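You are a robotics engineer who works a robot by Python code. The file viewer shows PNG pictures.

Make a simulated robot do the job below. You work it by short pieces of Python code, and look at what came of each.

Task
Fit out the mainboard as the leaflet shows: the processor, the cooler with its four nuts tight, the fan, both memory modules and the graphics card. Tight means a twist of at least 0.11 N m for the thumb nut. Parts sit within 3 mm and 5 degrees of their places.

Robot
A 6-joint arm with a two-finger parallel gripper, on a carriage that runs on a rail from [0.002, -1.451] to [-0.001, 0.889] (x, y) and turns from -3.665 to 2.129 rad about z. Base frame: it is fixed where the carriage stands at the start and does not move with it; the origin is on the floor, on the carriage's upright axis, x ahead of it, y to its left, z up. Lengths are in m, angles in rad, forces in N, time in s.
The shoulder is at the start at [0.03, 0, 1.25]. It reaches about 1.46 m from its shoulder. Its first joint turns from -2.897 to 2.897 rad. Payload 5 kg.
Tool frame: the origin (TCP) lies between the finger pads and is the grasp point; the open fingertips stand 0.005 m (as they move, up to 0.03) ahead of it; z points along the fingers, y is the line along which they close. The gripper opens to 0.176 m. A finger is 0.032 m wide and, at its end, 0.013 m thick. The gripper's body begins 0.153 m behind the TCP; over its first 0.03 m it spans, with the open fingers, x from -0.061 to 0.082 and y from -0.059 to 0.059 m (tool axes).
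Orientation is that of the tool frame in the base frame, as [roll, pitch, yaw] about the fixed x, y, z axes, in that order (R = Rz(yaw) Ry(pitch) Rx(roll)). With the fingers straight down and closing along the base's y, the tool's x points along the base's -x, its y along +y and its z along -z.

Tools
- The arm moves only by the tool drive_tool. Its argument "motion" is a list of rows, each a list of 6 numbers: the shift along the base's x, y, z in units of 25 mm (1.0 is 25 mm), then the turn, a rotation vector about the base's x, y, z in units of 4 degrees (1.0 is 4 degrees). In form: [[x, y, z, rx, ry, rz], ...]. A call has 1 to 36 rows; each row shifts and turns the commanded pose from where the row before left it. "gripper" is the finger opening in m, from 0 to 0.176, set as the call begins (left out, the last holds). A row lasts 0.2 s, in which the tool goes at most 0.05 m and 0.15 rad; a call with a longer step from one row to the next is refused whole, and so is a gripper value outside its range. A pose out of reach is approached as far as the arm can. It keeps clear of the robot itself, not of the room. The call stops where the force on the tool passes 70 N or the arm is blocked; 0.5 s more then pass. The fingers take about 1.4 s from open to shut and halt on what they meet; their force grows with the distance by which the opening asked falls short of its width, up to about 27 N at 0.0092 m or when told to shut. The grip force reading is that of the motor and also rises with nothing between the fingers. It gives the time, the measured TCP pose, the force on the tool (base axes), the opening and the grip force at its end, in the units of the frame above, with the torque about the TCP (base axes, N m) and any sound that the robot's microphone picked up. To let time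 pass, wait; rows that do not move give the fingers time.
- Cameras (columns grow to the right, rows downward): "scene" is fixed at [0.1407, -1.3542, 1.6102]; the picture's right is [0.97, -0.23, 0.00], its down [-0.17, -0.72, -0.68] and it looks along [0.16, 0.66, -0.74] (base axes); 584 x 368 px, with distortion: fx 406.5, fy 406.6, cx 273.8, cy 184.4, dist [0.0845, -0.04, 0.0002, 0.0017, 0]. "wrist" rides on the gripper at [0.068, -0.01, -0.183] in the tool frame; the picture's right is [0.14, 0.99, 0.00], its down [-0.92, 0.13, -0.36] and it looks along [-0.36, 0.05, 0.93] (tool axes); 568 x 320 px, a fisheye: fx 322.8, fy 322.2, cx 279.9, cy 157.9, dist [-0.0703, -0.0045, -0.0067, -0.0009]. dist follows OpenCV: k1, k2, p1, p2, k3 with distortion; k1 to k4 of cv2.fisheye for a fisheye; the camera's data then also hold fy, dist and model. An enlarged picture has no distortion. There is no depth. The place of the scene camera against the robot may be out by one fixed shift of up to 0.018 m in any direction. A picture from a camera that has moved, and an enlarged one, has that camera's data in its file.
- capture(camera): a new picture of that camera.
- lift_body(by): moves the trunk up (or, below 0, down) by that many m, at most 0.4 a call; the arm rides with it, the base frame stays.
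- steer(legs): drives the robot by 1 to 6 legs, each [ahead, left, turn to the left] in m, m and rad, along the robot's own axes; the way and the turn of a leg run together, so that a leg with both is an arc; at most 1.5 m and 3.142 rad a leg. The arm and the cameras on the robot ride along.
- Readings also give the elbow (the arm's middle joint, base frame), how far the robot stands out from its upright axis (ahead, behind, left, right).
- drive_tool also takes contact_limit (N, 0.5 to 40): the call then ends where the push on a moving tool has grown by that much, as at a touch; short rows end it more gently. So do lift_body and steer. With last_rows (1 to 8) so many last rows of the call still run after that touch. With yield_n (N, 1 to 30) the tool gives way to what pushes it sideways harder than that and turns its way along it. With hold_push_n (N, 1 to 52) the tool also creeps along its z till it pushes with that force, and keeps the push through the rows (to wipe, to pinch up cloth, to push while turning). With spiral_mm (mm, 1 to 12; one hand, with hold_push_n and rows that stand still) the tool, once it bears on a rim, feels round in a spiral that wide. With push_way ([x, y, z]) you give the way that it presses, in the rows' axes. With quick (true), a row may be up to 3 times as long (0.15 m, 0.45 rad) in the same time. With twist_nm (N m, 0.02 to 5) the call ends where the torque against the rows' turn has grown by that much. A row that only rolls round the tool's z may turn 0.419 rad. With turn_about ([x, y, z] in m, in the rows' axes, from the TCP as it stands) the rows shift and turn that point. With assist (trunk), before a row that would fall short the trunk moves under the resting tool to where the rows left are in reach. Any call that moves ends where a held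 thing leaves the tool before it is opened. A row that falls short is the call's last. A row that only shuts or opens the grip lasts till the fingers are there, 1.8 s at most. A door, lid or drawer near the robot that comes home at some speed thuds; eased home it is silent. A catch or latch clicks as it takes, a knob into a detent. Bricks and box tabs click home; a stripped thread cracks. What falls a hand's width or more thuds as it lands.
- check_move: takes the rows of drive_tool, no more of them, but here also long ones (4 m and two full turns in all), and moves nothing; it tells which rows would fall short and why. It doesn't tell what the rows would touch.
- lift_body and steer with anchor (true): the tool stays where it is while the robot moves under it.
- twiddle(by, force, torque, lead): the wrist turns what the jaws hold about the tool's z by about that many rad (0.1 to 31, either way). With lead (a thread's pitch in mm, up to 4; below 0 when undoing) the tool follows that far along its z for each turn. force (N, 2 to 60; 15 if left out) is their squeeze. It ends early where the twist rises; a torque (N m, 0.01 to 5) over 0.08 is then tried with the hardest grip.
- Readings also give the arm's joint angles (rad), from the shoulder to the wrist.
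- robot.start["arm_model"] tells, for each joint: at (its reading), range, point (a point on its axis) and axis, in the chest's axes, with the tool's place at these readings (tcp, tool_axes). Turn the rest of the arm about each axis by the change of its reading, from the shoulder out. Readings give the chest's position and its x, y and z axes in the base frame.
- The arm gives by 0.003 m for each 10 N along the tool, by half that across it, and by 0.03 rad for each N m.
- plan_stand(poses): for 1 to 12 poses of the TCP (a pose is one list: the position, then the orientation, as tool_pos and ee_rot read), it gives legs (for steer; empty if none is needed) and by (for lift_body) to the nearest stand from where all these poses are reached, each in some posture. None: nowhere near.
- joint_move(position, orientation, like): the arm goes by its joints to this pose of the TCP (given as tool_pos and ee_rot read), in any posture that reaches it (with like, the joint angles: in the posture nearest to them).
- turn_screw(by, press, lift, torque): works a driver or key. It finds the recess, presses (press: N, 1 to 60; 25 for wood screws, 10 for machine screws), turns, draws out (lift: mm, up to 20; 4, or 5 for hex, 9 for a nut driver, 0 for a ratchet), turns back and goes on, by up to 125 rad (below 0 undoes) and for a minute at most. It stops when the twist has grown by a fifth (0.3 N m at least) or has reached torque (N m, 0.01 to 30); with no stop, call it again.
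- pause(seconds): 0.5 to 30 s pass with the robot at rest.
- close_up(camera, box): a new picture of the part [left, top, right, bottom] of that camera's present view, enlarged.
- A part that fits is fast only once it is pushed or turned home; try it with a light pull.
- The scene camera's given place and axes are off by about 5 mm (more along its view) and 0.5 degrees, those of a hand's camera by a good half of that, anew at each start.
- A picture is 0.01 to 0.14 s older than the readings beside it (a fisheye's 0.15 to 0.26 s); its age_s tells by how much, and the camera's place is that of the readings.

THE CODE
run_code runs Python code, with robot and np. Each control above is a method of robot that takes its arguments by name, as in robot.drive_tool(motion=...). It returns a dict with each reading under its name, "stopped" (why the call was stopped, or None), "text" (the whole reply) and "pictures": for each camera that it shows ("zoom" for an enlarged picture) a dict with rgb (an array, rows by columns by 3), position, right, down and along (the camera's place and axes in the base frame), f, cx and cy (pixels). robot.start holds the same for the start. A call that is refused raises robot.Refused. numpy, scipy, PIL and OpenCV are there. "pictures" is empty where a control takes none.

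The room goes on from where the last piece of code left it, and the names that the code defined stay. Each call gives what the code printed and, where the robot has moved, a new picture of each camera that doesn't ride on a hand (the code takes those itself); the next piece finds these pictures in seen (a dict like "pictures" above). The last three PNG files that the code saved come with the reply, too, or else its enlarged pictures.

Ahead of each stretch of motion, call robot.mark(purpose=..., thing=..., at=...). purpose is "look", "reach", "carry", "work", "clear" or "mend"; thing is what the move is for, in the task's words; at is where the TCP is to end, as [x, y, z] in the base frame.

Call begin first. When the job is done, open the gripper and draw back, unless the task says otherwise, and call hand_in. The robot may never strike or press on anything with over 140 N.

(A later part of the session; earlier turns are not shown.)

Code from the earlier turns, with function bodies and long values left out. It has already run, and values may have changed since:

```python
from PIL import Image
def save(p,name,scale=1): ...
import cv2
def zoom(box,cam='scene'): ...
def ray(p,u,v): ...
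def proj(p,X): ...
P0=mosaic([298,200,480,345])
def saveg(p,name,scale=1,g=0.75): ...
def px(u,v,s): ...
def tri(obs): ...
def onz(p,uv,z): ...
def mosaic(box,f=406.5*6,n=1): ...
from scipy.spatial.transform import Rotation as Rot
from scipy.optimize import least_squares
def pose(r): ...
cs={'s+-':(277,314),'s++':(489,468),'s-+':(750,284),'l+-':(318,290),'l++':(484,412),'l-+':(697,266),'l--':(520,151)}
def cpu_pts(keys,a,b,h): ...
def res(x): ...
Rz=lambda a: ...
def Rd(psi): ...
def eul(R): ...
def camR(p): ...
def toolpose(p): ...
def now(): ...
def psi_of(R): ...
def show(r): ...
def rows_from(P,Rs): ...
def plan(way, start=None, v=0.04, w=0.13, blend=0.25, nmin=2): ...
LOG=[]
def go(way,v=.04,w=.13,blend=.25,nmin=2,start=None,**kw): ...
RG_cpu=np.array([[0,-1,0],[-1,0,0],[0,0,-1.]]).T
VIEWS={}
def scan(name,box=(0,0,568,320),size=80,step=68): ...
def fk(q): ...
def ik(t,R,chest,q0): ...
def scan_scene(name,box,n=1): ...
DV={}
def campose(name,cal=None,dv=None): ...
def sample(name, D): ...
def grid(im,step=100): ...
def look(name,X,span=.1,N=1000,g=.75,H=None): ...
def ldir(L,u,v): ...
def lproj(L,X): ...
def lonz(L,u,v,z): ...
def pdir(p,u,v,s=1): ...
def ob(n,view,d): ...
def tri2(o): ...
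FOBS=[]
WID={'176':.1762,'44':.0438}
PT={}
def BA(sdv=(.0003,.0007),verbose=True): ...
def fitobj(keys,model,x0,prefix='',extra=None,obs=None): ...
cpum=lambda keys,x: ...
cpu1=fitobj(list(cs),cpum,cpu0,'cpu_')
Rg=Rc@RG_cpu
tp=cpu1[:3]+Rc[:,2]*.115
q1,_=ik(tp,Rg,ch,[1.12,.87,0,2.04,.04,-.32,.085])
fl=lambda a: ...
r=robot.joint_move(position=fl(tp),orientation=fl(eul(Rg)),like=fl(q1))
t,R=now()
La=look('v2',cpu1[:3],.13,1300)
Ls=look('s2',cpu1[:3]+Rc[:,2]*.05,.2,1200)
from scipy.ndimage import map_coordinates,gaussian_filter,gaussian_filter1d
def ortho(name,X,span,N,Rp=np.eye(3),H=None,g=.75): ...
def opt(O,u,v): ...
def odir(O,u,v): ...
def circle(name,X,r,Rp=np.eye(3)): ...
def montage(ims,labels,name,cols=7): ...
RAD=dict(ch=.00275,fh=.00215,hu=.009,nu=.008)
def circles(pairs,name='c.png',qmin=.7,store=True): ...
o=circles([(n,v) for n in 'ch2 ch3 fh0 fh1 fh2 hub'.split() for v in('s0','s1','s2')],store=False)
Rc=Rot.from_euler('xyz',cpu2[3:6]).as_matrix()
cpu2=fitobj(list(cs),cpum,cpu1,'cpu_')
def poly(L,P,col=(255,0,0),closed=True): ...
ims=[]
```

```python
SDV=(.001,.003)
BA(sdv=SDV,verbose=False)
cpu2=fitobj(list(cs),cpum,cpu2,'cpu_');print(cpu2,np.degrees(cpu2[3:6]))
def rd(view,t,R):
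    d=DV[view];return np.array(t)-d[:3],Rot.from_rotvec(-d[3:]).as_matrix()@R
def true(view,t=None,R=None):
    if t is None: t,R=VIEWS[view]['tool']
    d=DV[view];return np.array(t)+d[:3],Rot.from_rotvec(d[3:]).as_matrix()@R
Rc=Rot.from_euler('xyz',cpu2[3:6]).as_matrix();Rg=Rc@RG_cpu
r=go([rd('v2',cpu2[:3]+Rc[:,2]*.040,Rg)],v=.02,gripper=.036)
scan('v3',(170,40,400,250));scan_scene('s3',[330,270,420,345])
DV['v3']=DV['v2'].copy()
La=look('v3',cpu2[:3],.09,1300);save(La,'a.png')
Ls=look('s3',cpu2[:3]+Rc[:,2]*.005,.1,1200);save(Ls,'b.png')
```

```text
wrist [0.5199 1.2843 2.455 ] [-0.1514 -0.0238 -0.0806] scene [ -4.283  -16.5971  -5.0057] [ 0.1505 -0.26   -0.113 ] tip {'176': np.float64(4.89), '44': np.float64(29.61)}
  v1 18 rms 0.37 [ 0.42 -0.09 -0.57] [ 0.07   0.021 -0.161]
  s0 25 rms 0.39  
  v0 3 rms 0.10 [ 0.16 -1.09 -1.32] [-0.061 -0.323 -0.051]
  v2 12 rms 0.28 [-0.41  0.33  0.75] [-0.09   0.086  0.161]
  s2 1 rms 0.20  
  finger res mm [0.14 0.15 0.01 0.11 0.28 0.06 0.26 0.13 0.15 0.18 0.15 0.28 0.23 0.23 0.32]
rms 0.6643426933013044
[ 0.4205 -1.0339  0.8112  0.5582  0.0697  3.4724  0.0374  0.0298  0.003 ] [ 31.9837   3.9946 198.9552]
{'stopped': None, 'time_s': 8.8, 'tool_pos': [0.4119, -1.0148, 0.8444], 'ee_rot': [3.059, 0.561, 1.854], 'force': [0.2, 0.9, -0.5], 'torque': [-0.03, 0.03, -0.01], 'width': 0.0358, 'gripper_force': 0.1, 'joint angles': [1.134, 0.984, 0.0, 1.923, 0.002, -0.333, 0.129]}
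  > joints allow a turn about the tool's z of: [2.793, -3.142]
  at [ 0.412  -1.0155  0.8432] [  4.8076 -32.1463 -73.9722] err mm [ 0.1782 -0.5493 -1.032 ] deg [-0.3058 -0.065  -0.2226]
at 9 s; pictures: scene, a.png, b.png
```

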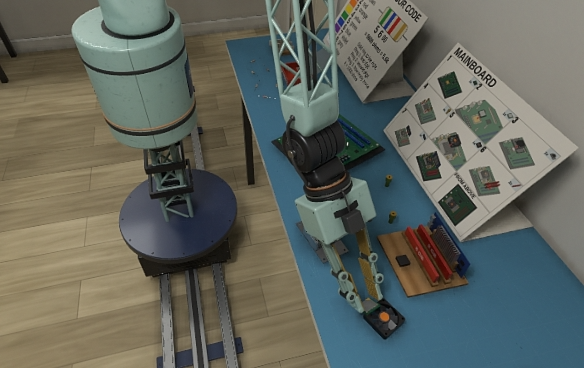

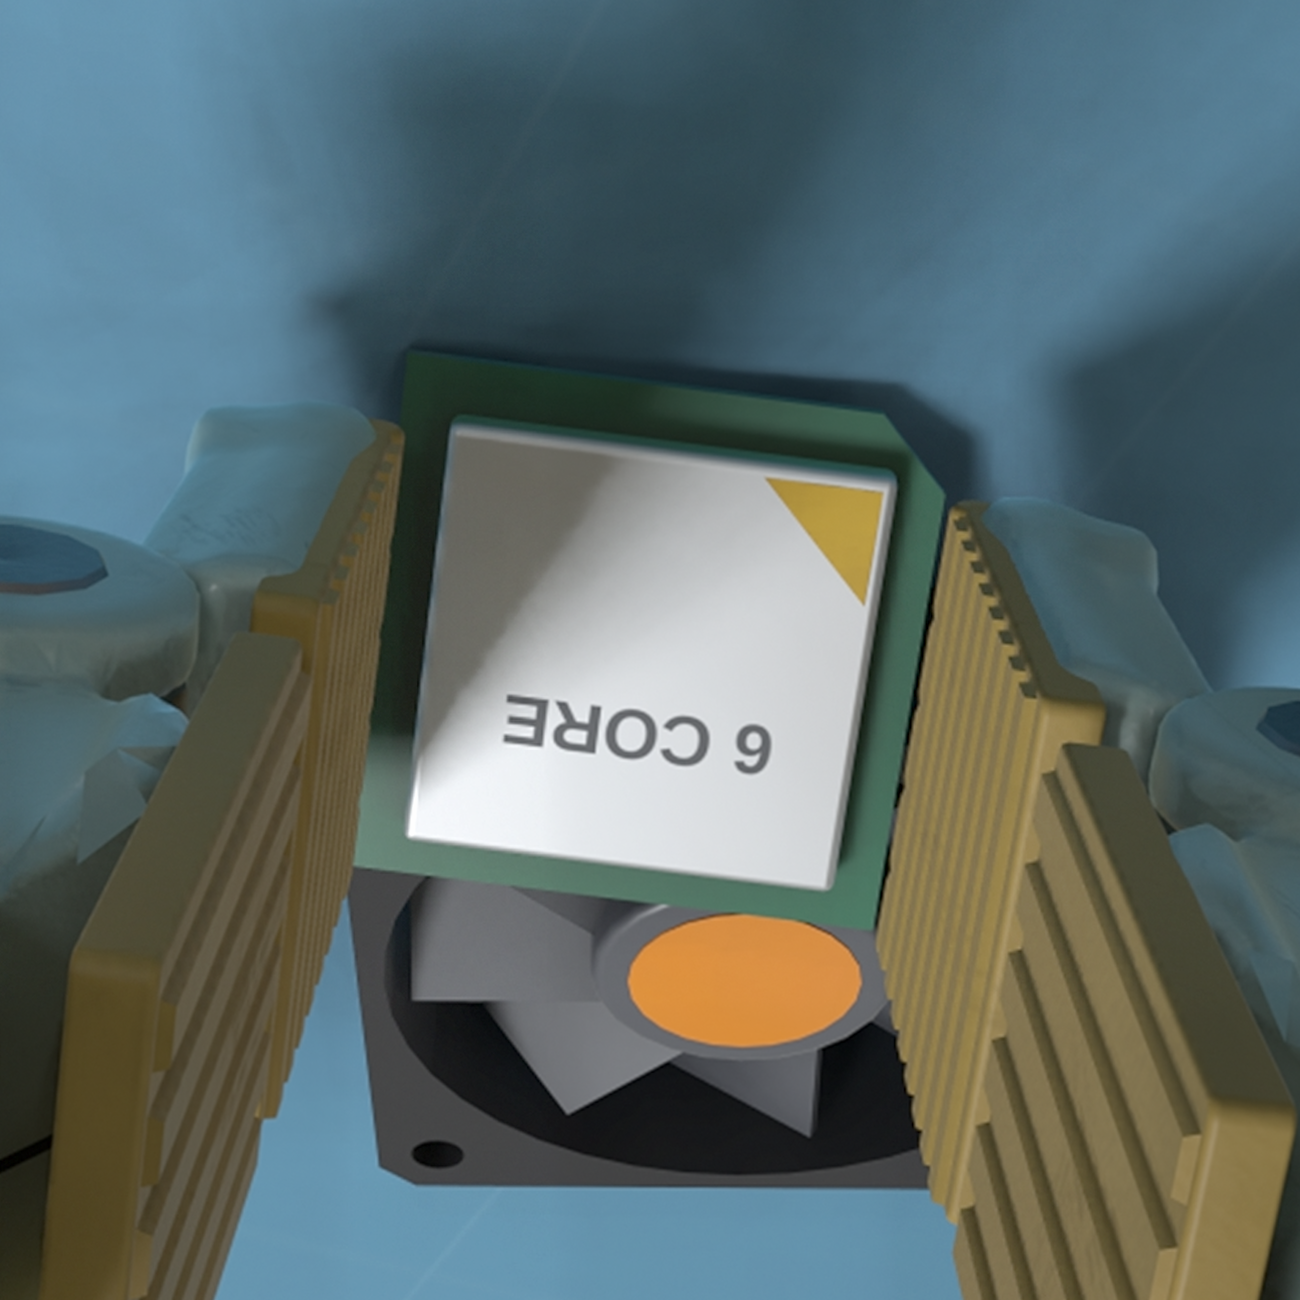

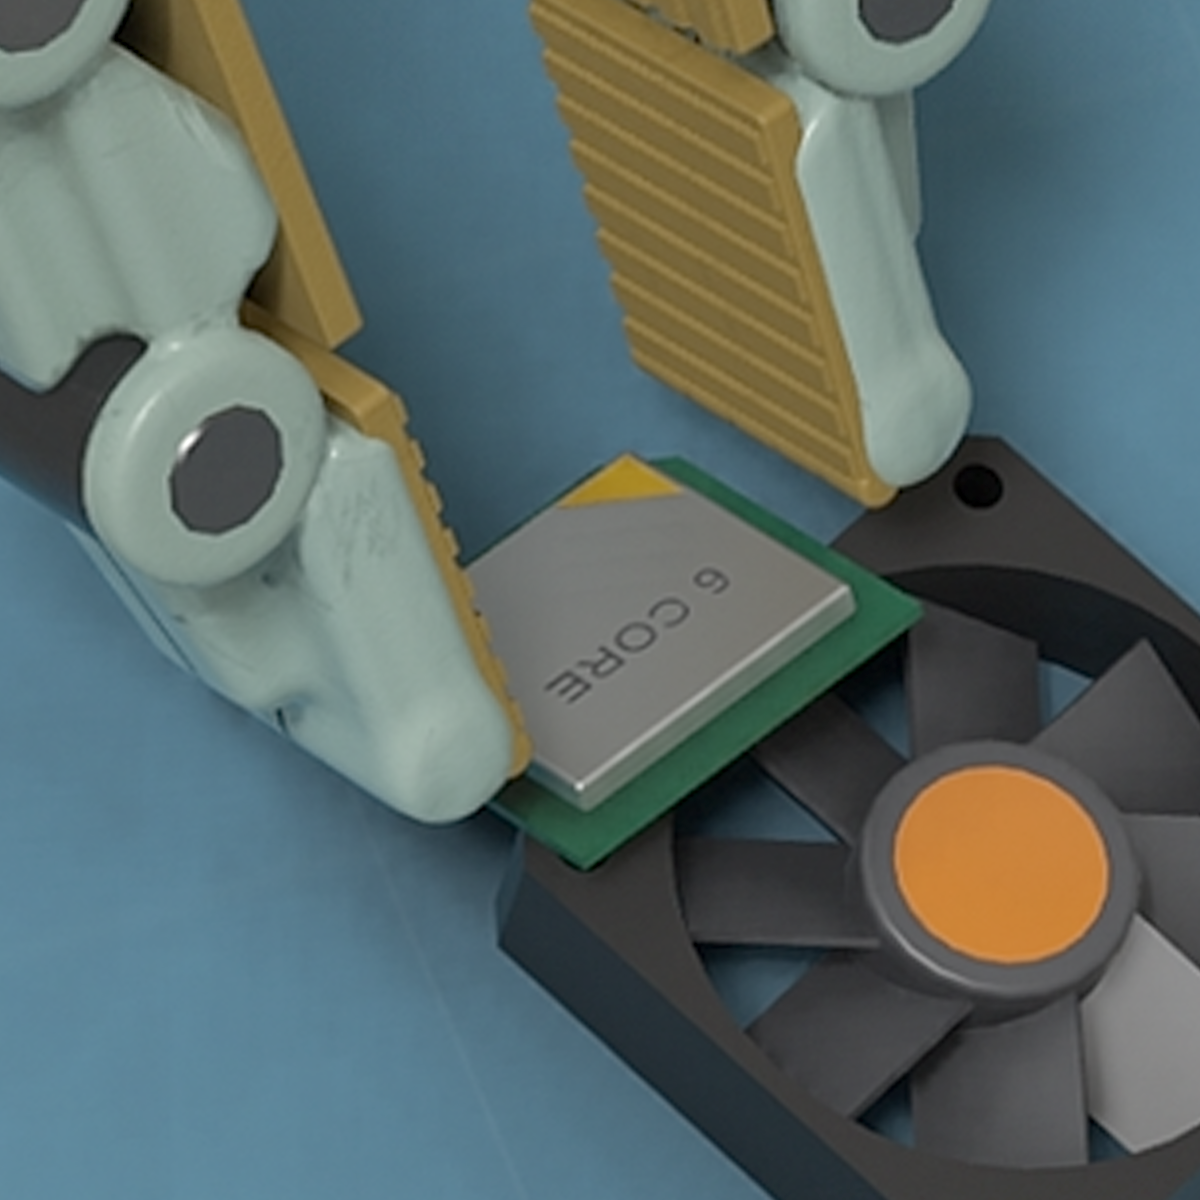

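```python
WID['36']=.0358
for k,uv in {'s+-':(407,351),'s-+':(875,930),'l+-':(452,425),'l++':(406,837),'l-+':(831,891),'l--':(896,479)}.items(): ob('cpu_'+k,'v3',ldir(La,*uv))
for sx,sy,uv in[(1,-1,(405,427)),(1,1,(951,504)),(-1,1,(876,951)),(-1,-1,(352,871))]:
    FOBS.append(('v3','v3','36',sx,sy,ldir(La,*uv)))
FOBS.append(('s3','v3','36',-1,1,ldir(Ls,873,511)));FOBS.append(('s3','v3','36',1,1,ldir(Ls,634,363)));FOBS.append(('s3','v3','36',-1,-1,ldir(Ls,535,765)))
circles([('hub','v3'),('fh2','v3'),('hub','s3'),('fh0','s3')])
BA(sdv=SDV,verbose=False)
cpu2=fitobj(list(cs),cpum,cpu2,'cpu_');print(cpu2,np.degrees(cpu2[3:6]))
t,R=true('v3');print('lid corners in tool mm',(cpum(list(cs),cpu2)-t)@R*1e3, (cpu2[:3]-t)@R*1e3)
print('true',t,psi_of(R),'reading',r['tool_pos'],psi_of(pose(r)[1]))
```

```text
wrist [0.6225 1.7172 2.5403] [-0.0415 -0.0678 -0.0768] scene [ -2.7971 -15.1144  -4.2036] [ 0.0293 -0.1579 -0.1032] tip {'176': np.float64(4.9), '36': np.float64(29.25), '44': np.float64(29.59)}
  v1 18 rms 0.44 [ 0.66 -0.03 -1.04] [ 0.064  0.072 -0.142]
  s0 25 rms 0.42  
  v0 3 rms 0.10 [ 0.59 -0.83 -1.72] [-0.075 -0.212 -0.063]
  v2 12 rms 0.31 [-0.41  0.07  0.64] [-0.012  0.131  0.277]
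  s3 2 rms 0.14  
  v3 8 rms 0.35 [-0.3   0.15  0.62] [-0.008 -0.121 -0.103]
  s2 1 rms 0.19  
  finger res mm [0.23 0.12 0.05 0.13 0.23 0.08 0.26 0.13 0.15 0.2  0.15 0.3  0.19 0.26 0.3  0.17 0.27 0.12 0.72 0.45 0.61 0.82]
rms 0.6629333657804353
[ 0.4205 -1.0341  0.811   0.5585  0.0693  3.4746  0.0374  0.0298  0.003 ] [ 31.998    3.9714 199.0802]
lid corners in tool mm [[ 18.6932 -18.9575  38.7882]
 [-18.7201 -18.5592  39.0017]
 [-18.3223  18.8547  38.9123]
 [ 14.9298 -15.1379  35.7611]
 [-14.911  -14.8202  35.9314]
 [-14.5937  15.021   35.8601]
 [ 15.2471  14.7033  35.6898]] [ 0.1855 -0.0514 38.8502]
true [ 0.4117 -1.0153  0.8439] [  4.9423 -32.1875 -74.1467] reading [0.4119, -1.0148, 0.8444] [  4.7322 -32.1429 -73.7736]
at 9 s; pictures: c.png
```

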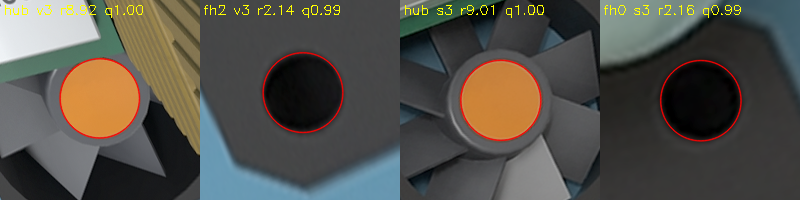

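```python
def rel(d,rv=(0,0,0),n=3,**kw):
    wt=np.array([1.]*(n-1)+[.5 if n>1 else 1]);wt/=wt.sum()
    rows=[fl(np.r_[np.array(d)/.025,np.array(rv)/4]*a) for a in wt]
    t0,R0_=now();r=robot.drive_tool(motion=rows,**kw);show(r);t,R=now()
    print('  at',t,psi_of(R),'moved mm',(t-t0)*1e3,'asked',np.array(d)*1e3);LOG.append((r,t,R));return r
t,R=true('v3')
r=rel(R@[0,0,.0083],n=3)
scan('v4',(200,60,370,210));scan_scene('s4',[325,280,421,340])
DV['v4']=DV['v3'].copy()
La=look('v4',cpu2[:3],.09,1300);save(La,'a.png')
Ls=look('s4',cpu2[:3]+Rc[:,2]*.002,.07,1200);save(Ls,'b.png')
```

```text
{'stopped': None, 'time_s': 9.7, 'tool_pos': [0.4118, -1.0177, 0.8384], 'ee_rot': [3.058, 0.56, 1.853], 'force': [-0.8, -0.2, 0.3], 'torque': [-0.03, 0.01, 0.0], 'width': 0.0358, 'gripper_force': 0.1, 'joint angles': [1.134, 0.997, 0.0, 1.911, 0.003, -0.333, 0.129]}
  > joints allow a turn about the tool's z of: [2.793, -3.142]
  at [ 0.4135 -1.0194  0.8373] [  4.6666 -32.2026 -73.8812] moved mm [ 1.5357 -3.8604 -5.9013] asked [ 1.8912 -4.042  -6.9983]
at 10 s; pictures: scene, a.png, b.png
```

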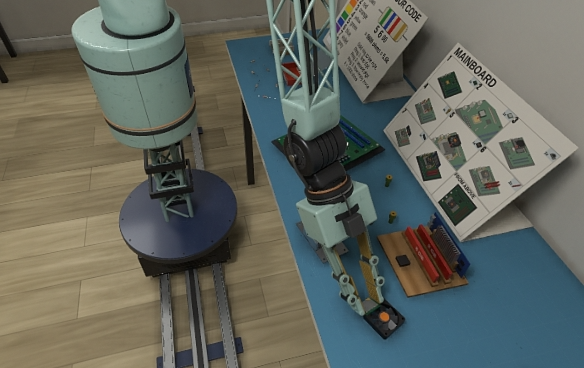

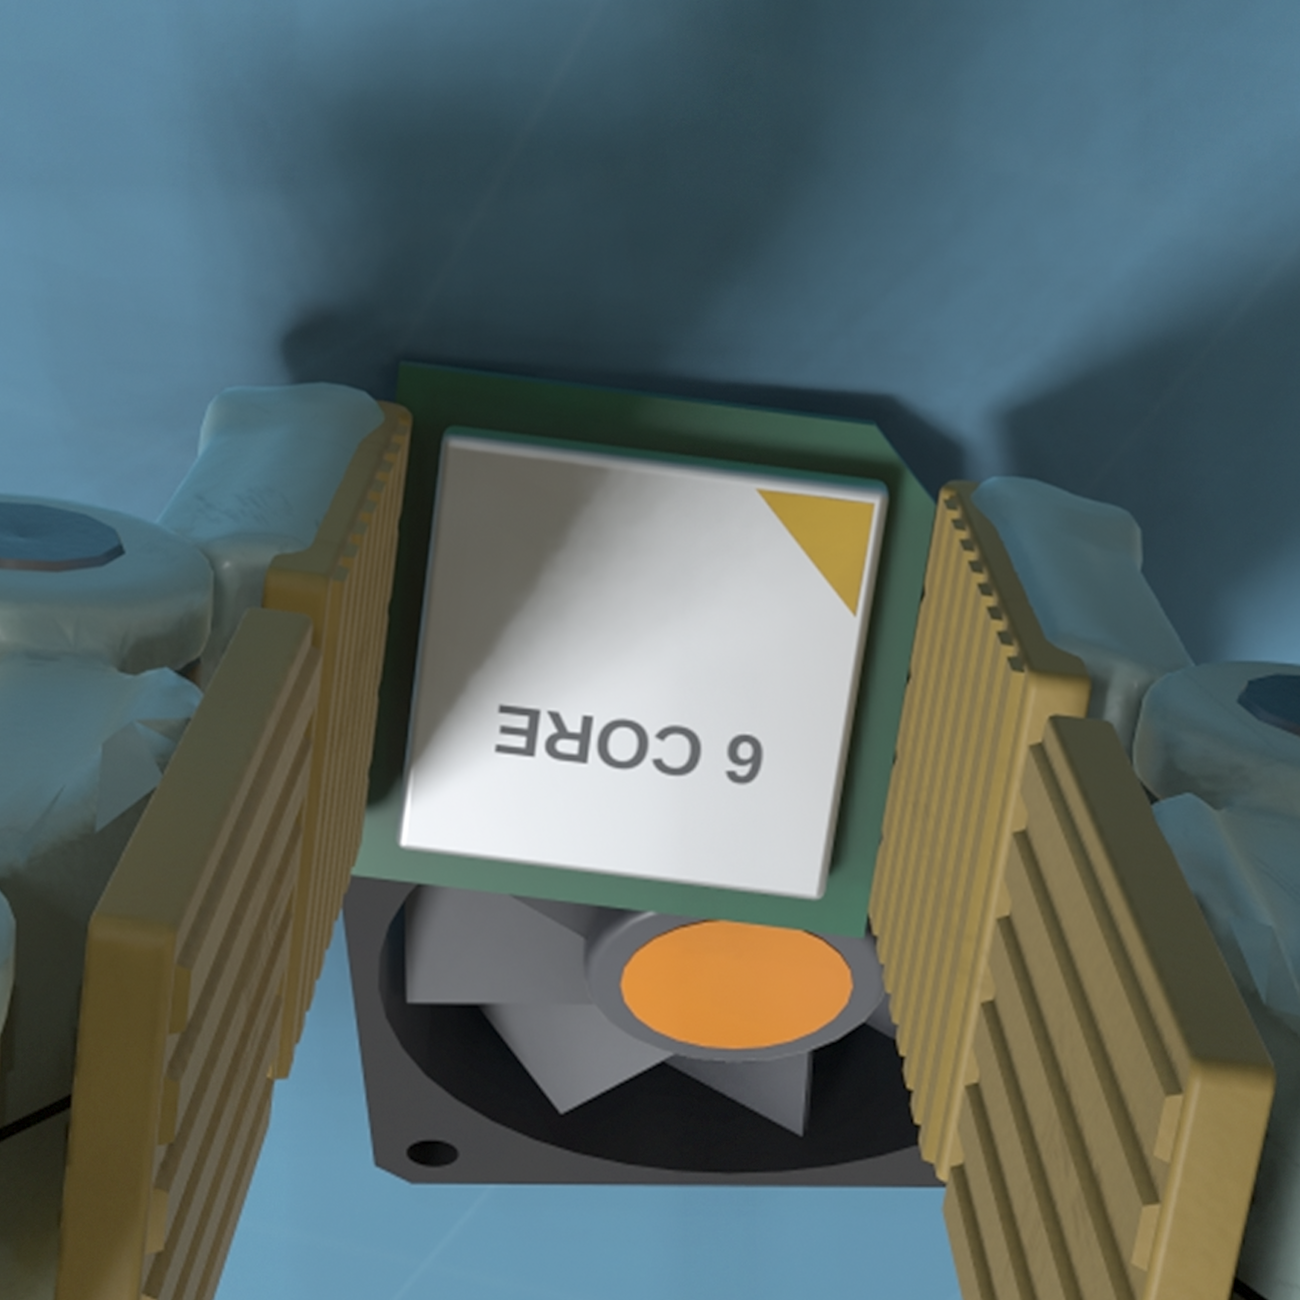

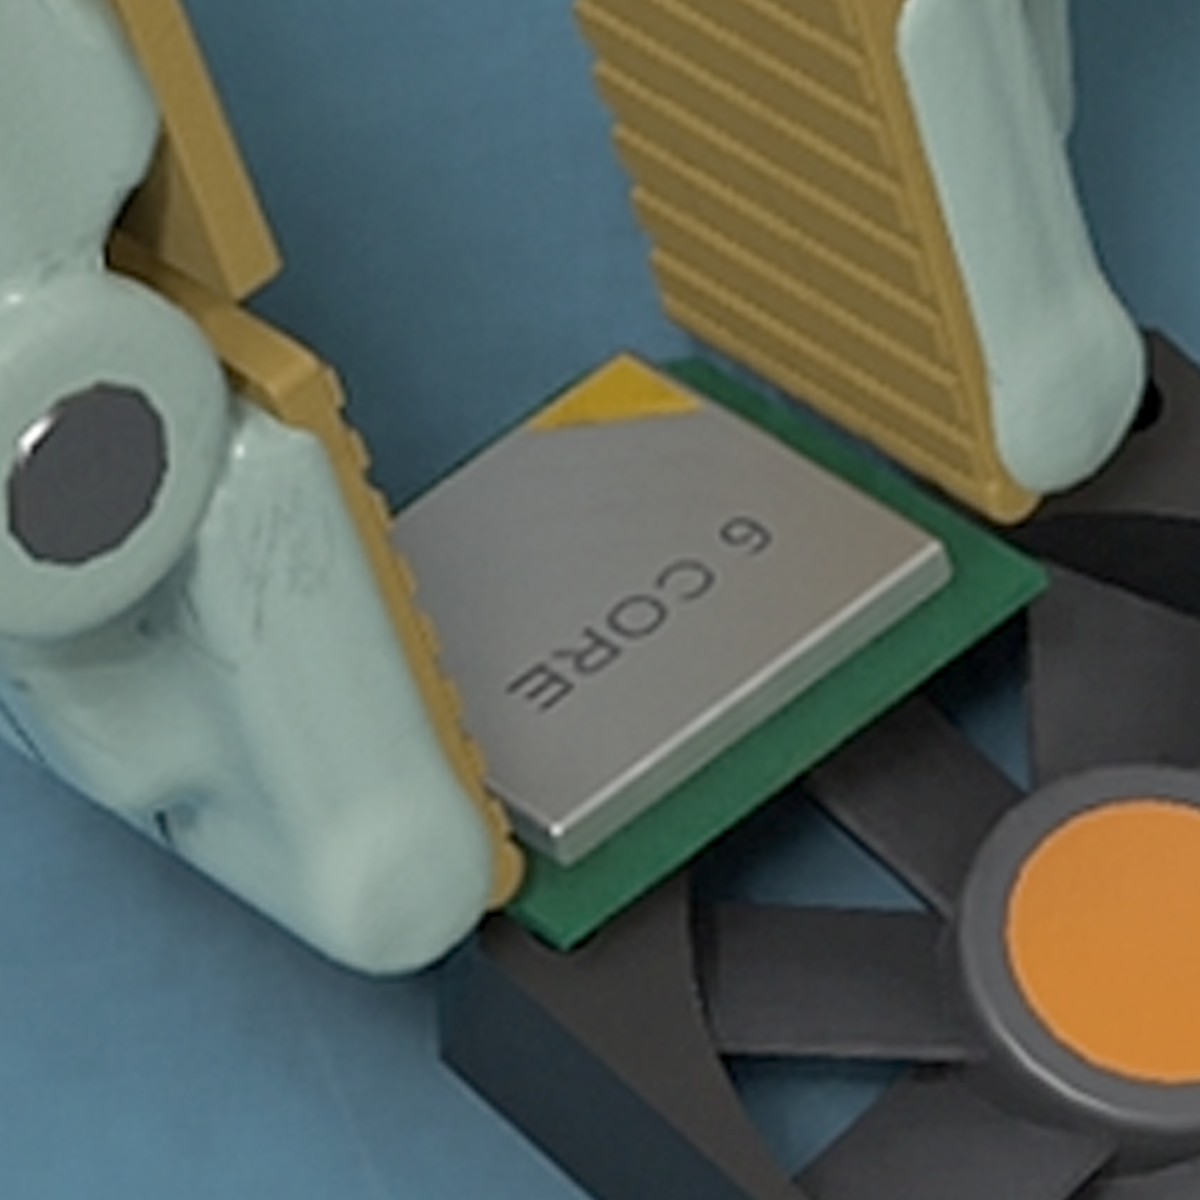

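```python
for k,uv in {'s+-':(399,364),'s-+':(866,937),'l+-':(443,436),'l++':(398,846),'l-+':(822,899),'l--':(888,491)}.items(): ob('cpu_'+k,'v4',ldir(La,*uv))
FOBS.append(('s4','v4','36',-1,1,ldir(Ls,1005,528)));FOBS.append(('s4','v4','36',1,1,ldir(Ls,667,317)))
circles([('hub','v4'),('fh2','v4'),('hub','s4')])
BA(sdv=SDV,verbose=False)
cpu2=fitobj(list(cs),cpum,cpu2,'cpu_');print(cpu2,np.degrees(cpu2[3:6]))
t,R=true('v4');print((cpu2[:3]-t)@R*1e3)
print('true',t,psi_of(R),'reading',r['tool_pos'],psi_of(pose(r)[1]),'moved',(t-true('v3')[0])*1e3)
Ls=look('s4',cpu2[:3]+Rc[:,2]*.002,.07,1200)
for pre in 'sl': poly(Ls,cpum([pre+k for k in('--','+-','++','-+')],cpu2))
for sy in(-1,1): poly(Ls,t+np.array([[.016,sy*.0179,0],[.016,sy*.0179,.0296],[-.016,sy*.0179,.0296],[-.016,sy*.0179,0]])@R.T,(0,255,255))
save(Ls,'b.png')
```

```text
wrist [0.7071 1.8029 2.5382] [-0.0209 -0.0908 -0.0701] scene [ -2.587  -14.9996  -3.8955] [-0.0004 -0.1359 -0.1012] tip {'176': np.float64(4.89), '36': np.float64(29.24), '44': np.float64(29.55)}
  v1 18 rms 0.45 [ 0.64 -0.19 -1.16] [ 0.067  0.092 -0.134]
  s0 25 rms 0.42  
  v0 3 rms 0.11 [ 0.52 -0.81 -1.84] [-0.092 -0.179 -0.065]
  v2 12 rms 0.39 [-0.44 -0.2   0.59] [-0.     0.171  0.315]
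  s3 2 rms 0.17  
  v3 8 rms 0.30 [-0.35 -0.14  0.58] [ 0.02  -0.053 -0.059]
  v4 8 rms 0.42 [0.12 0.71 0.22] [-0.052 -0.122 -0.102]
  s4 1 rms 0.13  
  s2 1 rms 0.18  
  finger res mm [0.23 0.12 0.05 0.12 0.23 0.08 0.26 0.14 0.15 0.21 0.18 0.3  0.19 0.26 0.3  0.17 0.27 0.13 0.71 0.45 0.61 0.82 0.19 0.13]
rms 0.6703697242413811
[ 0.4204 -1.0344  0.811   0.5549  0.0687  3.4757  0.0374  0.0299  0.003 ] [ 31.7958   3.9341 199.1456]
[-0.1479 -0.4999 31.5855]
true [ 0.4136 -1.0186  0.8376] [  4.7888 -32.2861 -74.0485] reading [0.4118, -1.0177, 0.8384] [  4.7895 -32.0856 -73.8309] moved [ 2.0042 -3.0128 -6.2578]
at 10 s; pictures: c.png, b.png
```

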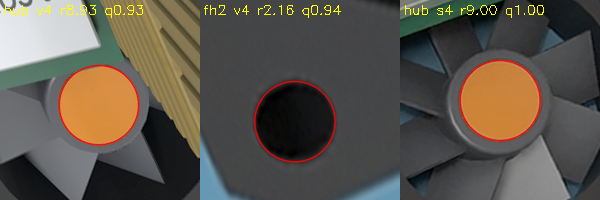

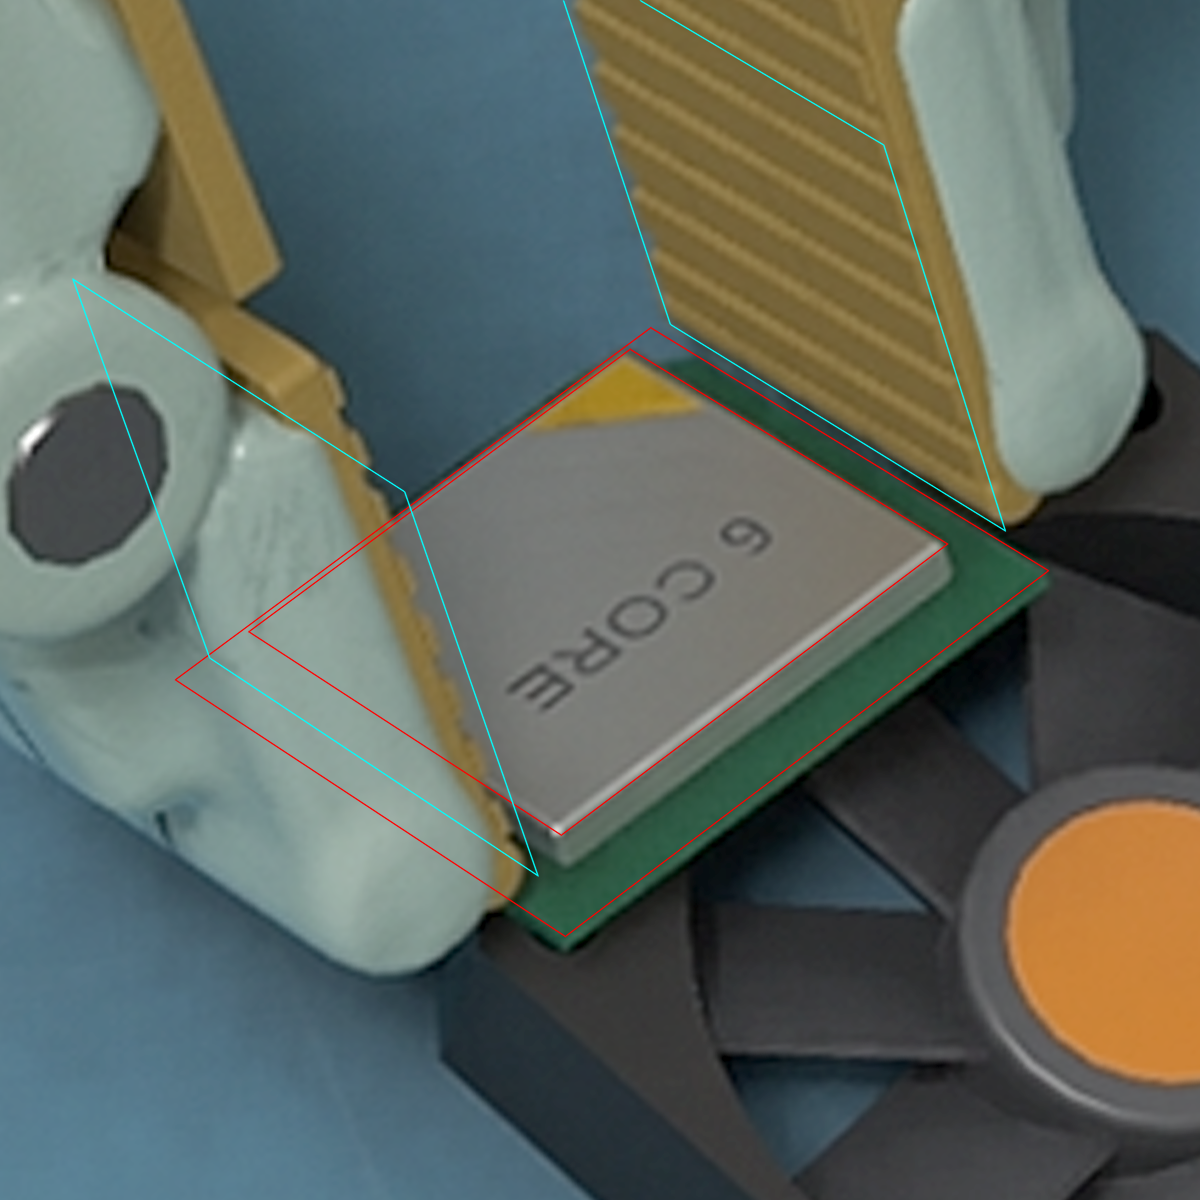

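```python
t,R=true('v4')
r=rel(R@[0,-.0003,.0017],n=2)
scan('v5',(200,60,370,210));scan_scene('s5',[325,280,421,340])
DV['v5']=DV['v4'].copy()
La=look('v5',cpu2[:3],.09,1300);save(La,'a.png')
Ls=look('s5',cpu2[:3]+Rc[:,2]*.002,.07,1200);save(Ls,'b.png')
```

```text
{'stopped': None, 'time_s': 10.2, 'tool_pos': [0.4127, -1.0195, 0.8359], 'ee_rot': [3.058, 0.56, 1.853], 'force': [0.7, 0.7, 0.4], 'torque': [-0.01, 0.03, 0.0], 'width': 0.0375, 'gripper_force': 1.6, 'joint angles': [1.136, 1.0, 0.0, 1.908, 0.0, -0.333, 0.131]}
  > joints allow a turn about the tool's z of: [2.793, -3.142]
  at [ 0.4142 -1.0197  0.8353] [  4.8129 -32.2172 -73.8546] moved mm [ 0.7104 -0.3355 -2.006 ] asked [ 0.1014 -0.9261 -1.4533]
at 10 s; pictures: scene, a.png, b.png
```

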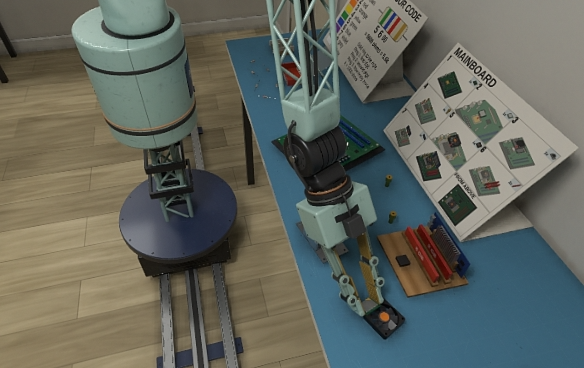

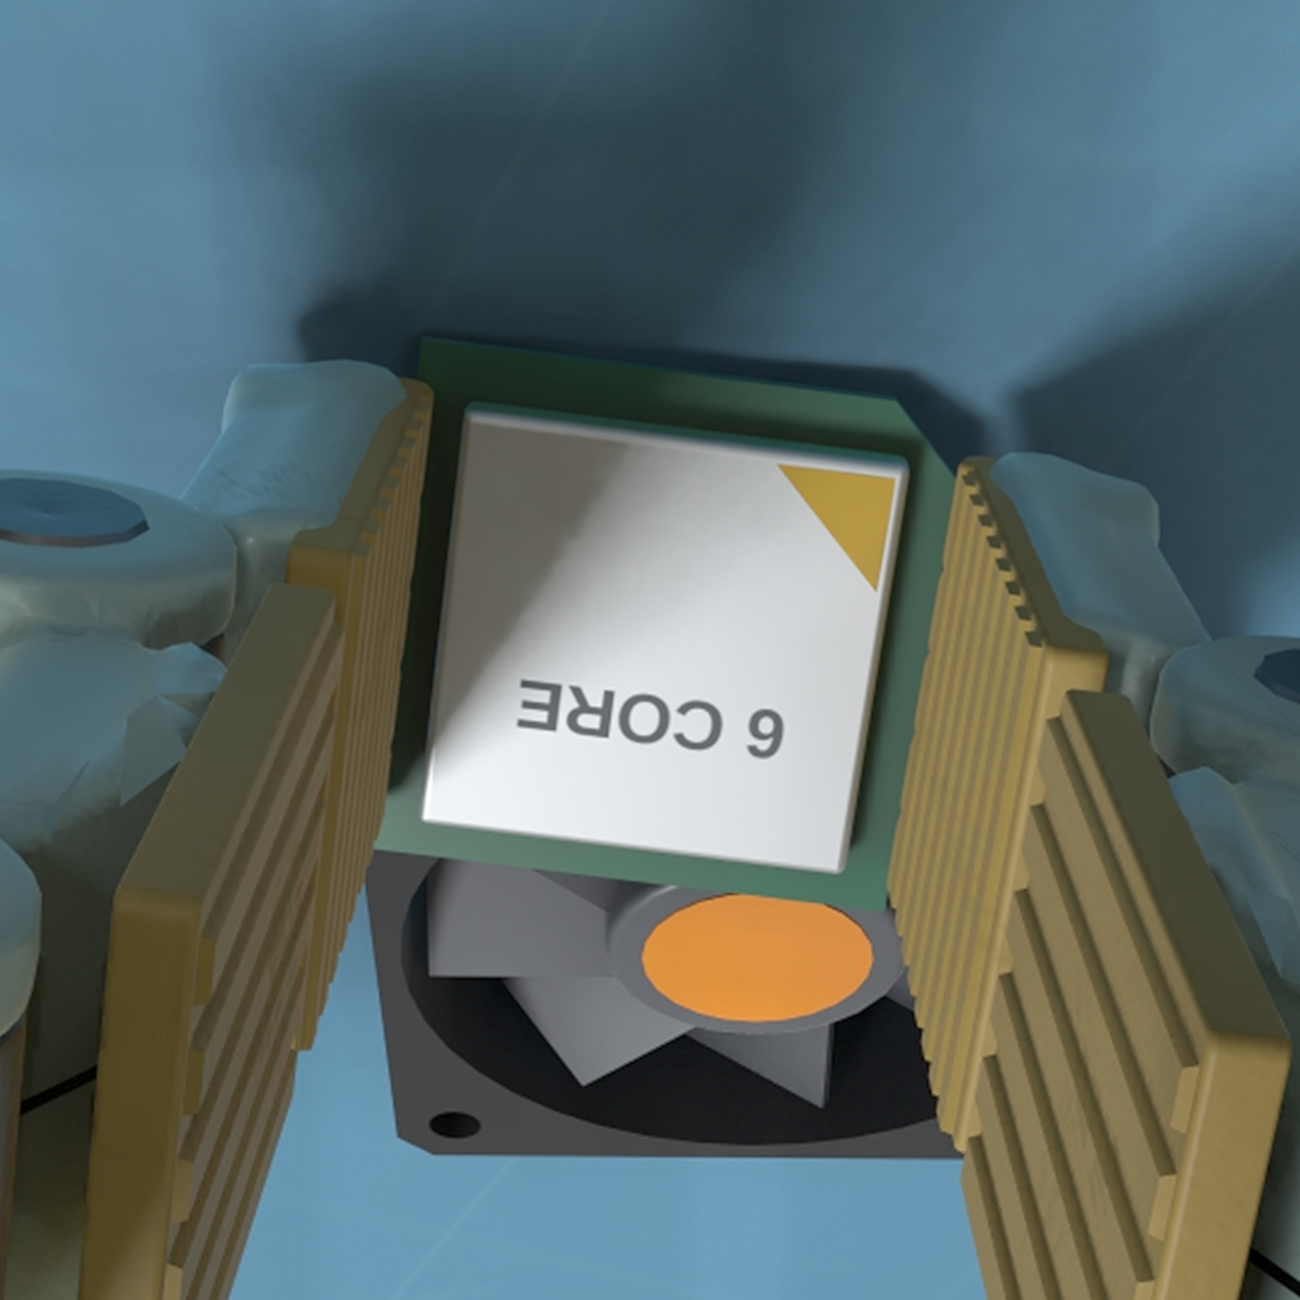

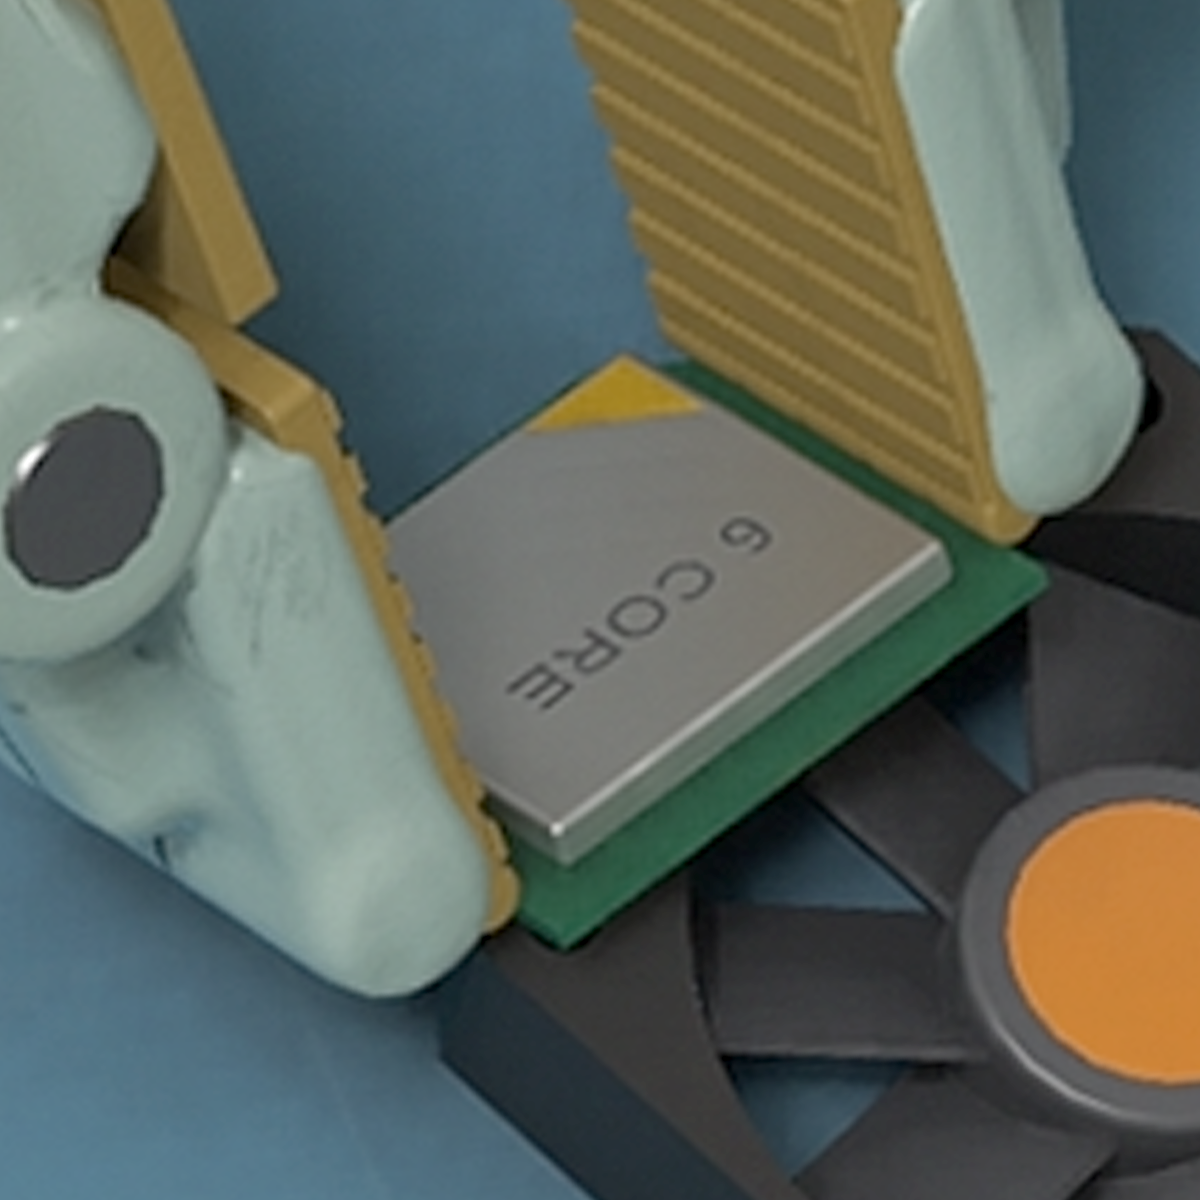

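```python
r=rel(R@[0,0,-.0005],n=1)
Z6=[0.]*6
def grip(w):
    r=robot.drive_tool(motion=[Z6],gripper=w);show(r);return r
if r['width']<.037: r=grip(.024)
scan('v6',(200,60,370,210));scan_scene('s6',[325,280,421,340])
DV['v6']=DV['v4'].copy()
La=look('v6',cpu2[:3],.09,1300);save(La,'a.png')
Ls=look('s6',cpu2[:3]+Rc[:,2]*.002,.07,1200);save(Ls,'b.png')
```

```text
Traceback (most recent call last):
  File "code21", line 2, in <module>
    r=rel(R@[0,0,-.0005],n=1)
  File "code18", line 3, in rel
    wt=np.array([1.]*(n-1)+[.5 if n>1 else 1]);wt/=wt.sum()
                                               ^^^^^^^^^^^^
numpy._core._exceptions._UFuncOutputCastingError: Cannot cast ufunc 'divide' output from dtype('float64') to dtype('int64') with casting rule 'same_kind'
at 10 s; pictures: none, as the robot has not moved
```

```python
def rel(d,rv=(0,0,0),n=3,**kw):
    wt=np.array([1.]*(n-1)+[.5]);wt/=wt.sum()
    rows=[fl(np.r_[np.array(d)/.025,np.array(rv)/4]*a) for a in wt]
    t0,R0_=now();r=robot.drive_tool(motion=rows,**kw);show(r);t,R=now()
    print('  at',t,psi_of(R),'moved mm',(t-t0)*1e3,'asked',np.array(d)*1e3);LOG.append((r,t,R));return r
r=rel(R@[0,0,-.0005],n=1)
Z6=[0.]*6
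def grip(w):
    r=robot.drive_tool(motion=[Z6],gripper=w);show(r);return r
if r['width']<.037: r=grip(.024)
scan('v6',(200,60,370,210));scan_scene('s6',[325,280,421,340])
DV['v6']=DV['v4'].copy()
La=look('v6',cpu2[:3],.09,1300);save(La,'a.png')
Ls=look('s6',cpu2[:3]+Rc[:,2]*.002,.07,1200);save(Ls,'b.png')
```

```text
{'stopped': None, 'time_s': 10.5, 'tool_pos': [0.4125, -1.0196, 0.8361], 'ee_rot': [3.058, 0.563, 1.853], 'force': [-0.1, -0.7, -0.3], 'torque': [0.03, 0.01, 0.0], 'width': 0.0375, 'gripper_force': 1.8, 'joint angles': [1.136, 1.0, 0.0, 1.908, 0.0, -0.335, 0.131]}
  > joints allow a turn about the tool's z of: [2.793, -3.142]
  at [ 0.4141 -1.0198  0.8355] [  4.8158 -32.2353 -73.8699] moved mm [-0.1188 -0.1505  0.1499] asked [-0.1133  0.2444  0.4212]
at 11 s; pictures: scene, a.png, b.png
```

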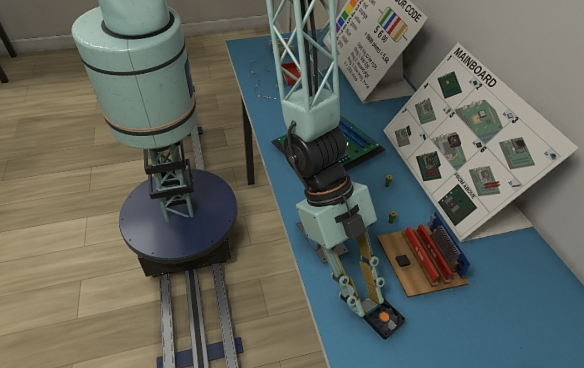

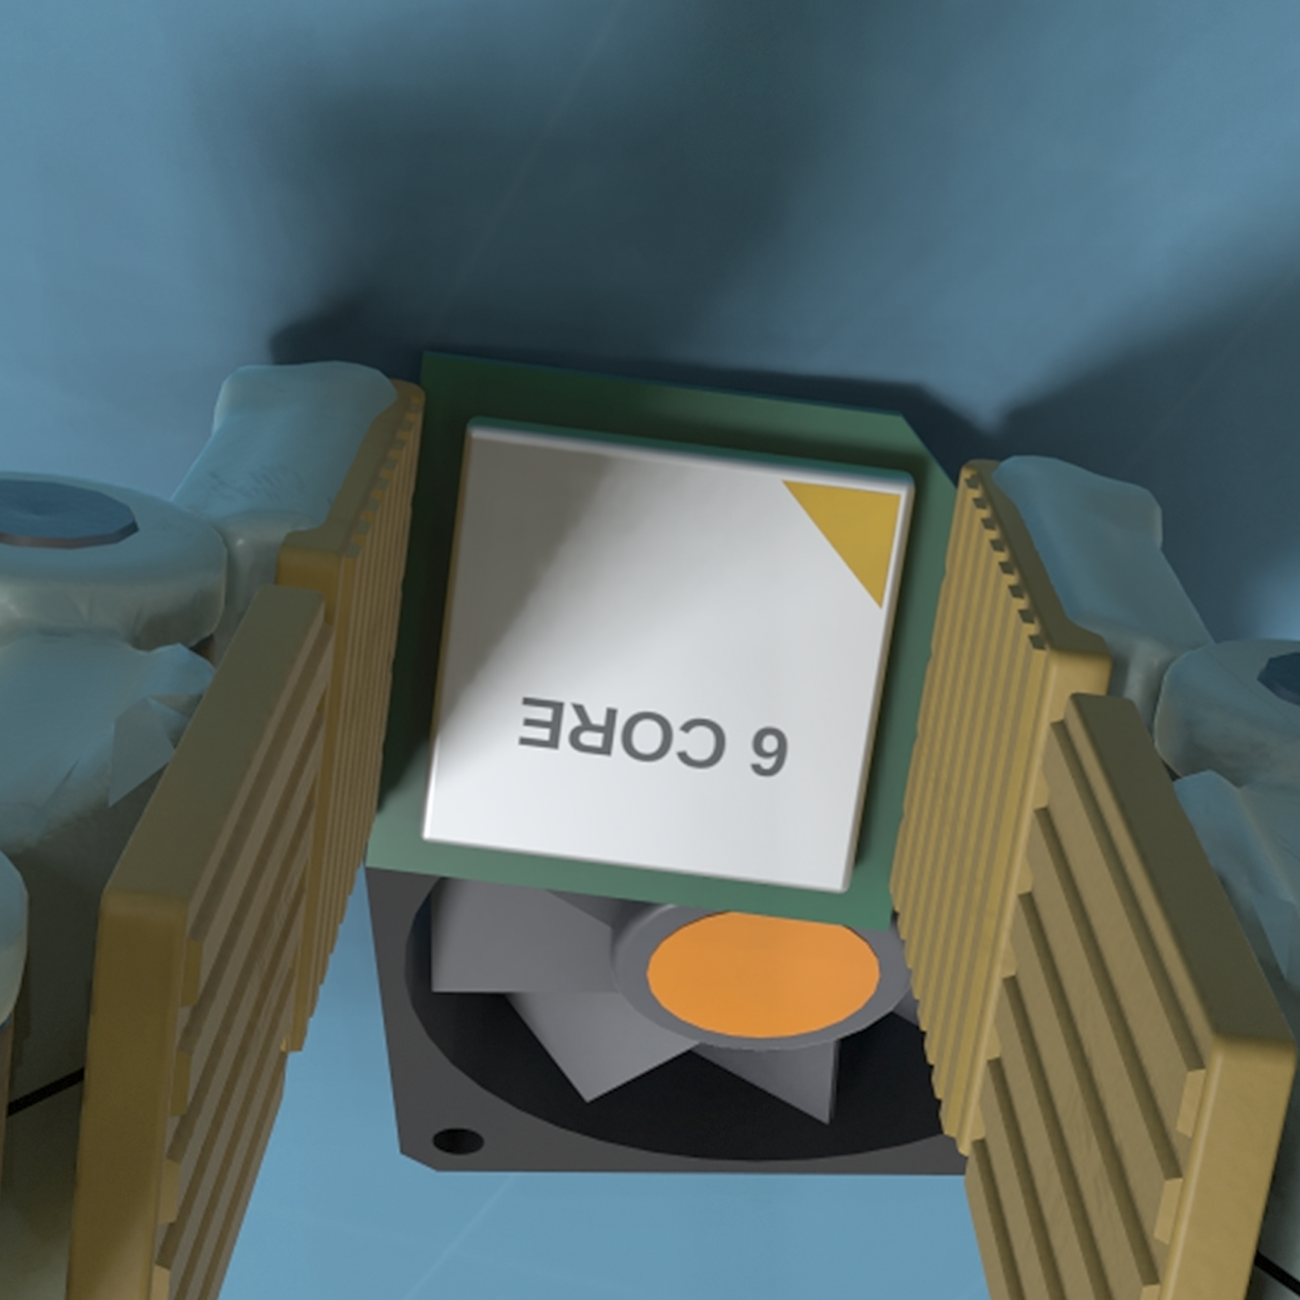

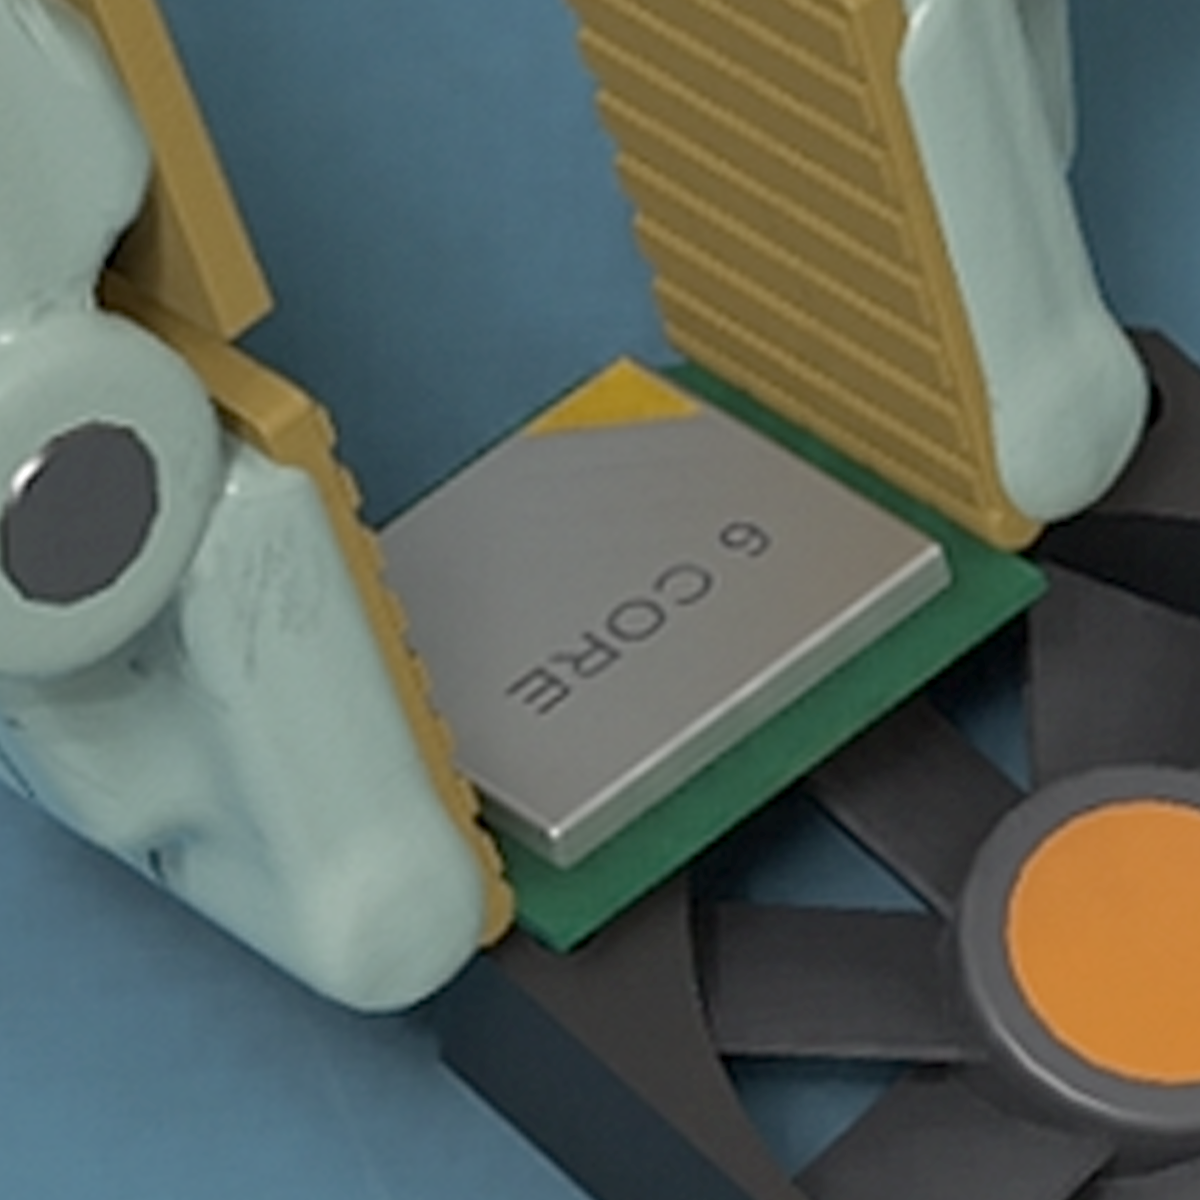

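```python
r=robot.pause(seconds=.5);show(r)
scan('v7',(200,60,370,210));scan_scene('s7',[325,280,421,340])
DV['v7']=DV['v4'].copy()
La=look('v7',cpu2[:3],.09,1300);save(La,'a.png')
Ls=look('s7',cpu2[:3]+Rc[:,2]*.002,.07,1200);save(Ls,'b.png')
Lk=look('v1',[.487,-.561,.823],.075,900);Lk2=look('s0',[.487,-.561,.823],.075,900)
montage([Lk['rgb'],Lk2['rgb']],['',''],'c.png')
```

```text
{'stopped': None, 'time_s': 11.0, 'tool_pos': [0.4126, -1.0196, 0.8361], 'ee_rot': [3.058, 0.563, 1.853], 'force': [-0.8, 0.4, 0.1], 'torque': [0.03, -0.02, -0.03], 'width': 0.0375, 'gripper_force': 3.1, 'joint angles': [1.136, 1.0, 0.0, 1.908, 0.002, -0.335, 0.131]}
  > mean force: [0.04, -0.25, -0.29]
at 11 s; pictures: scene, a.png, b.png, c.png
```

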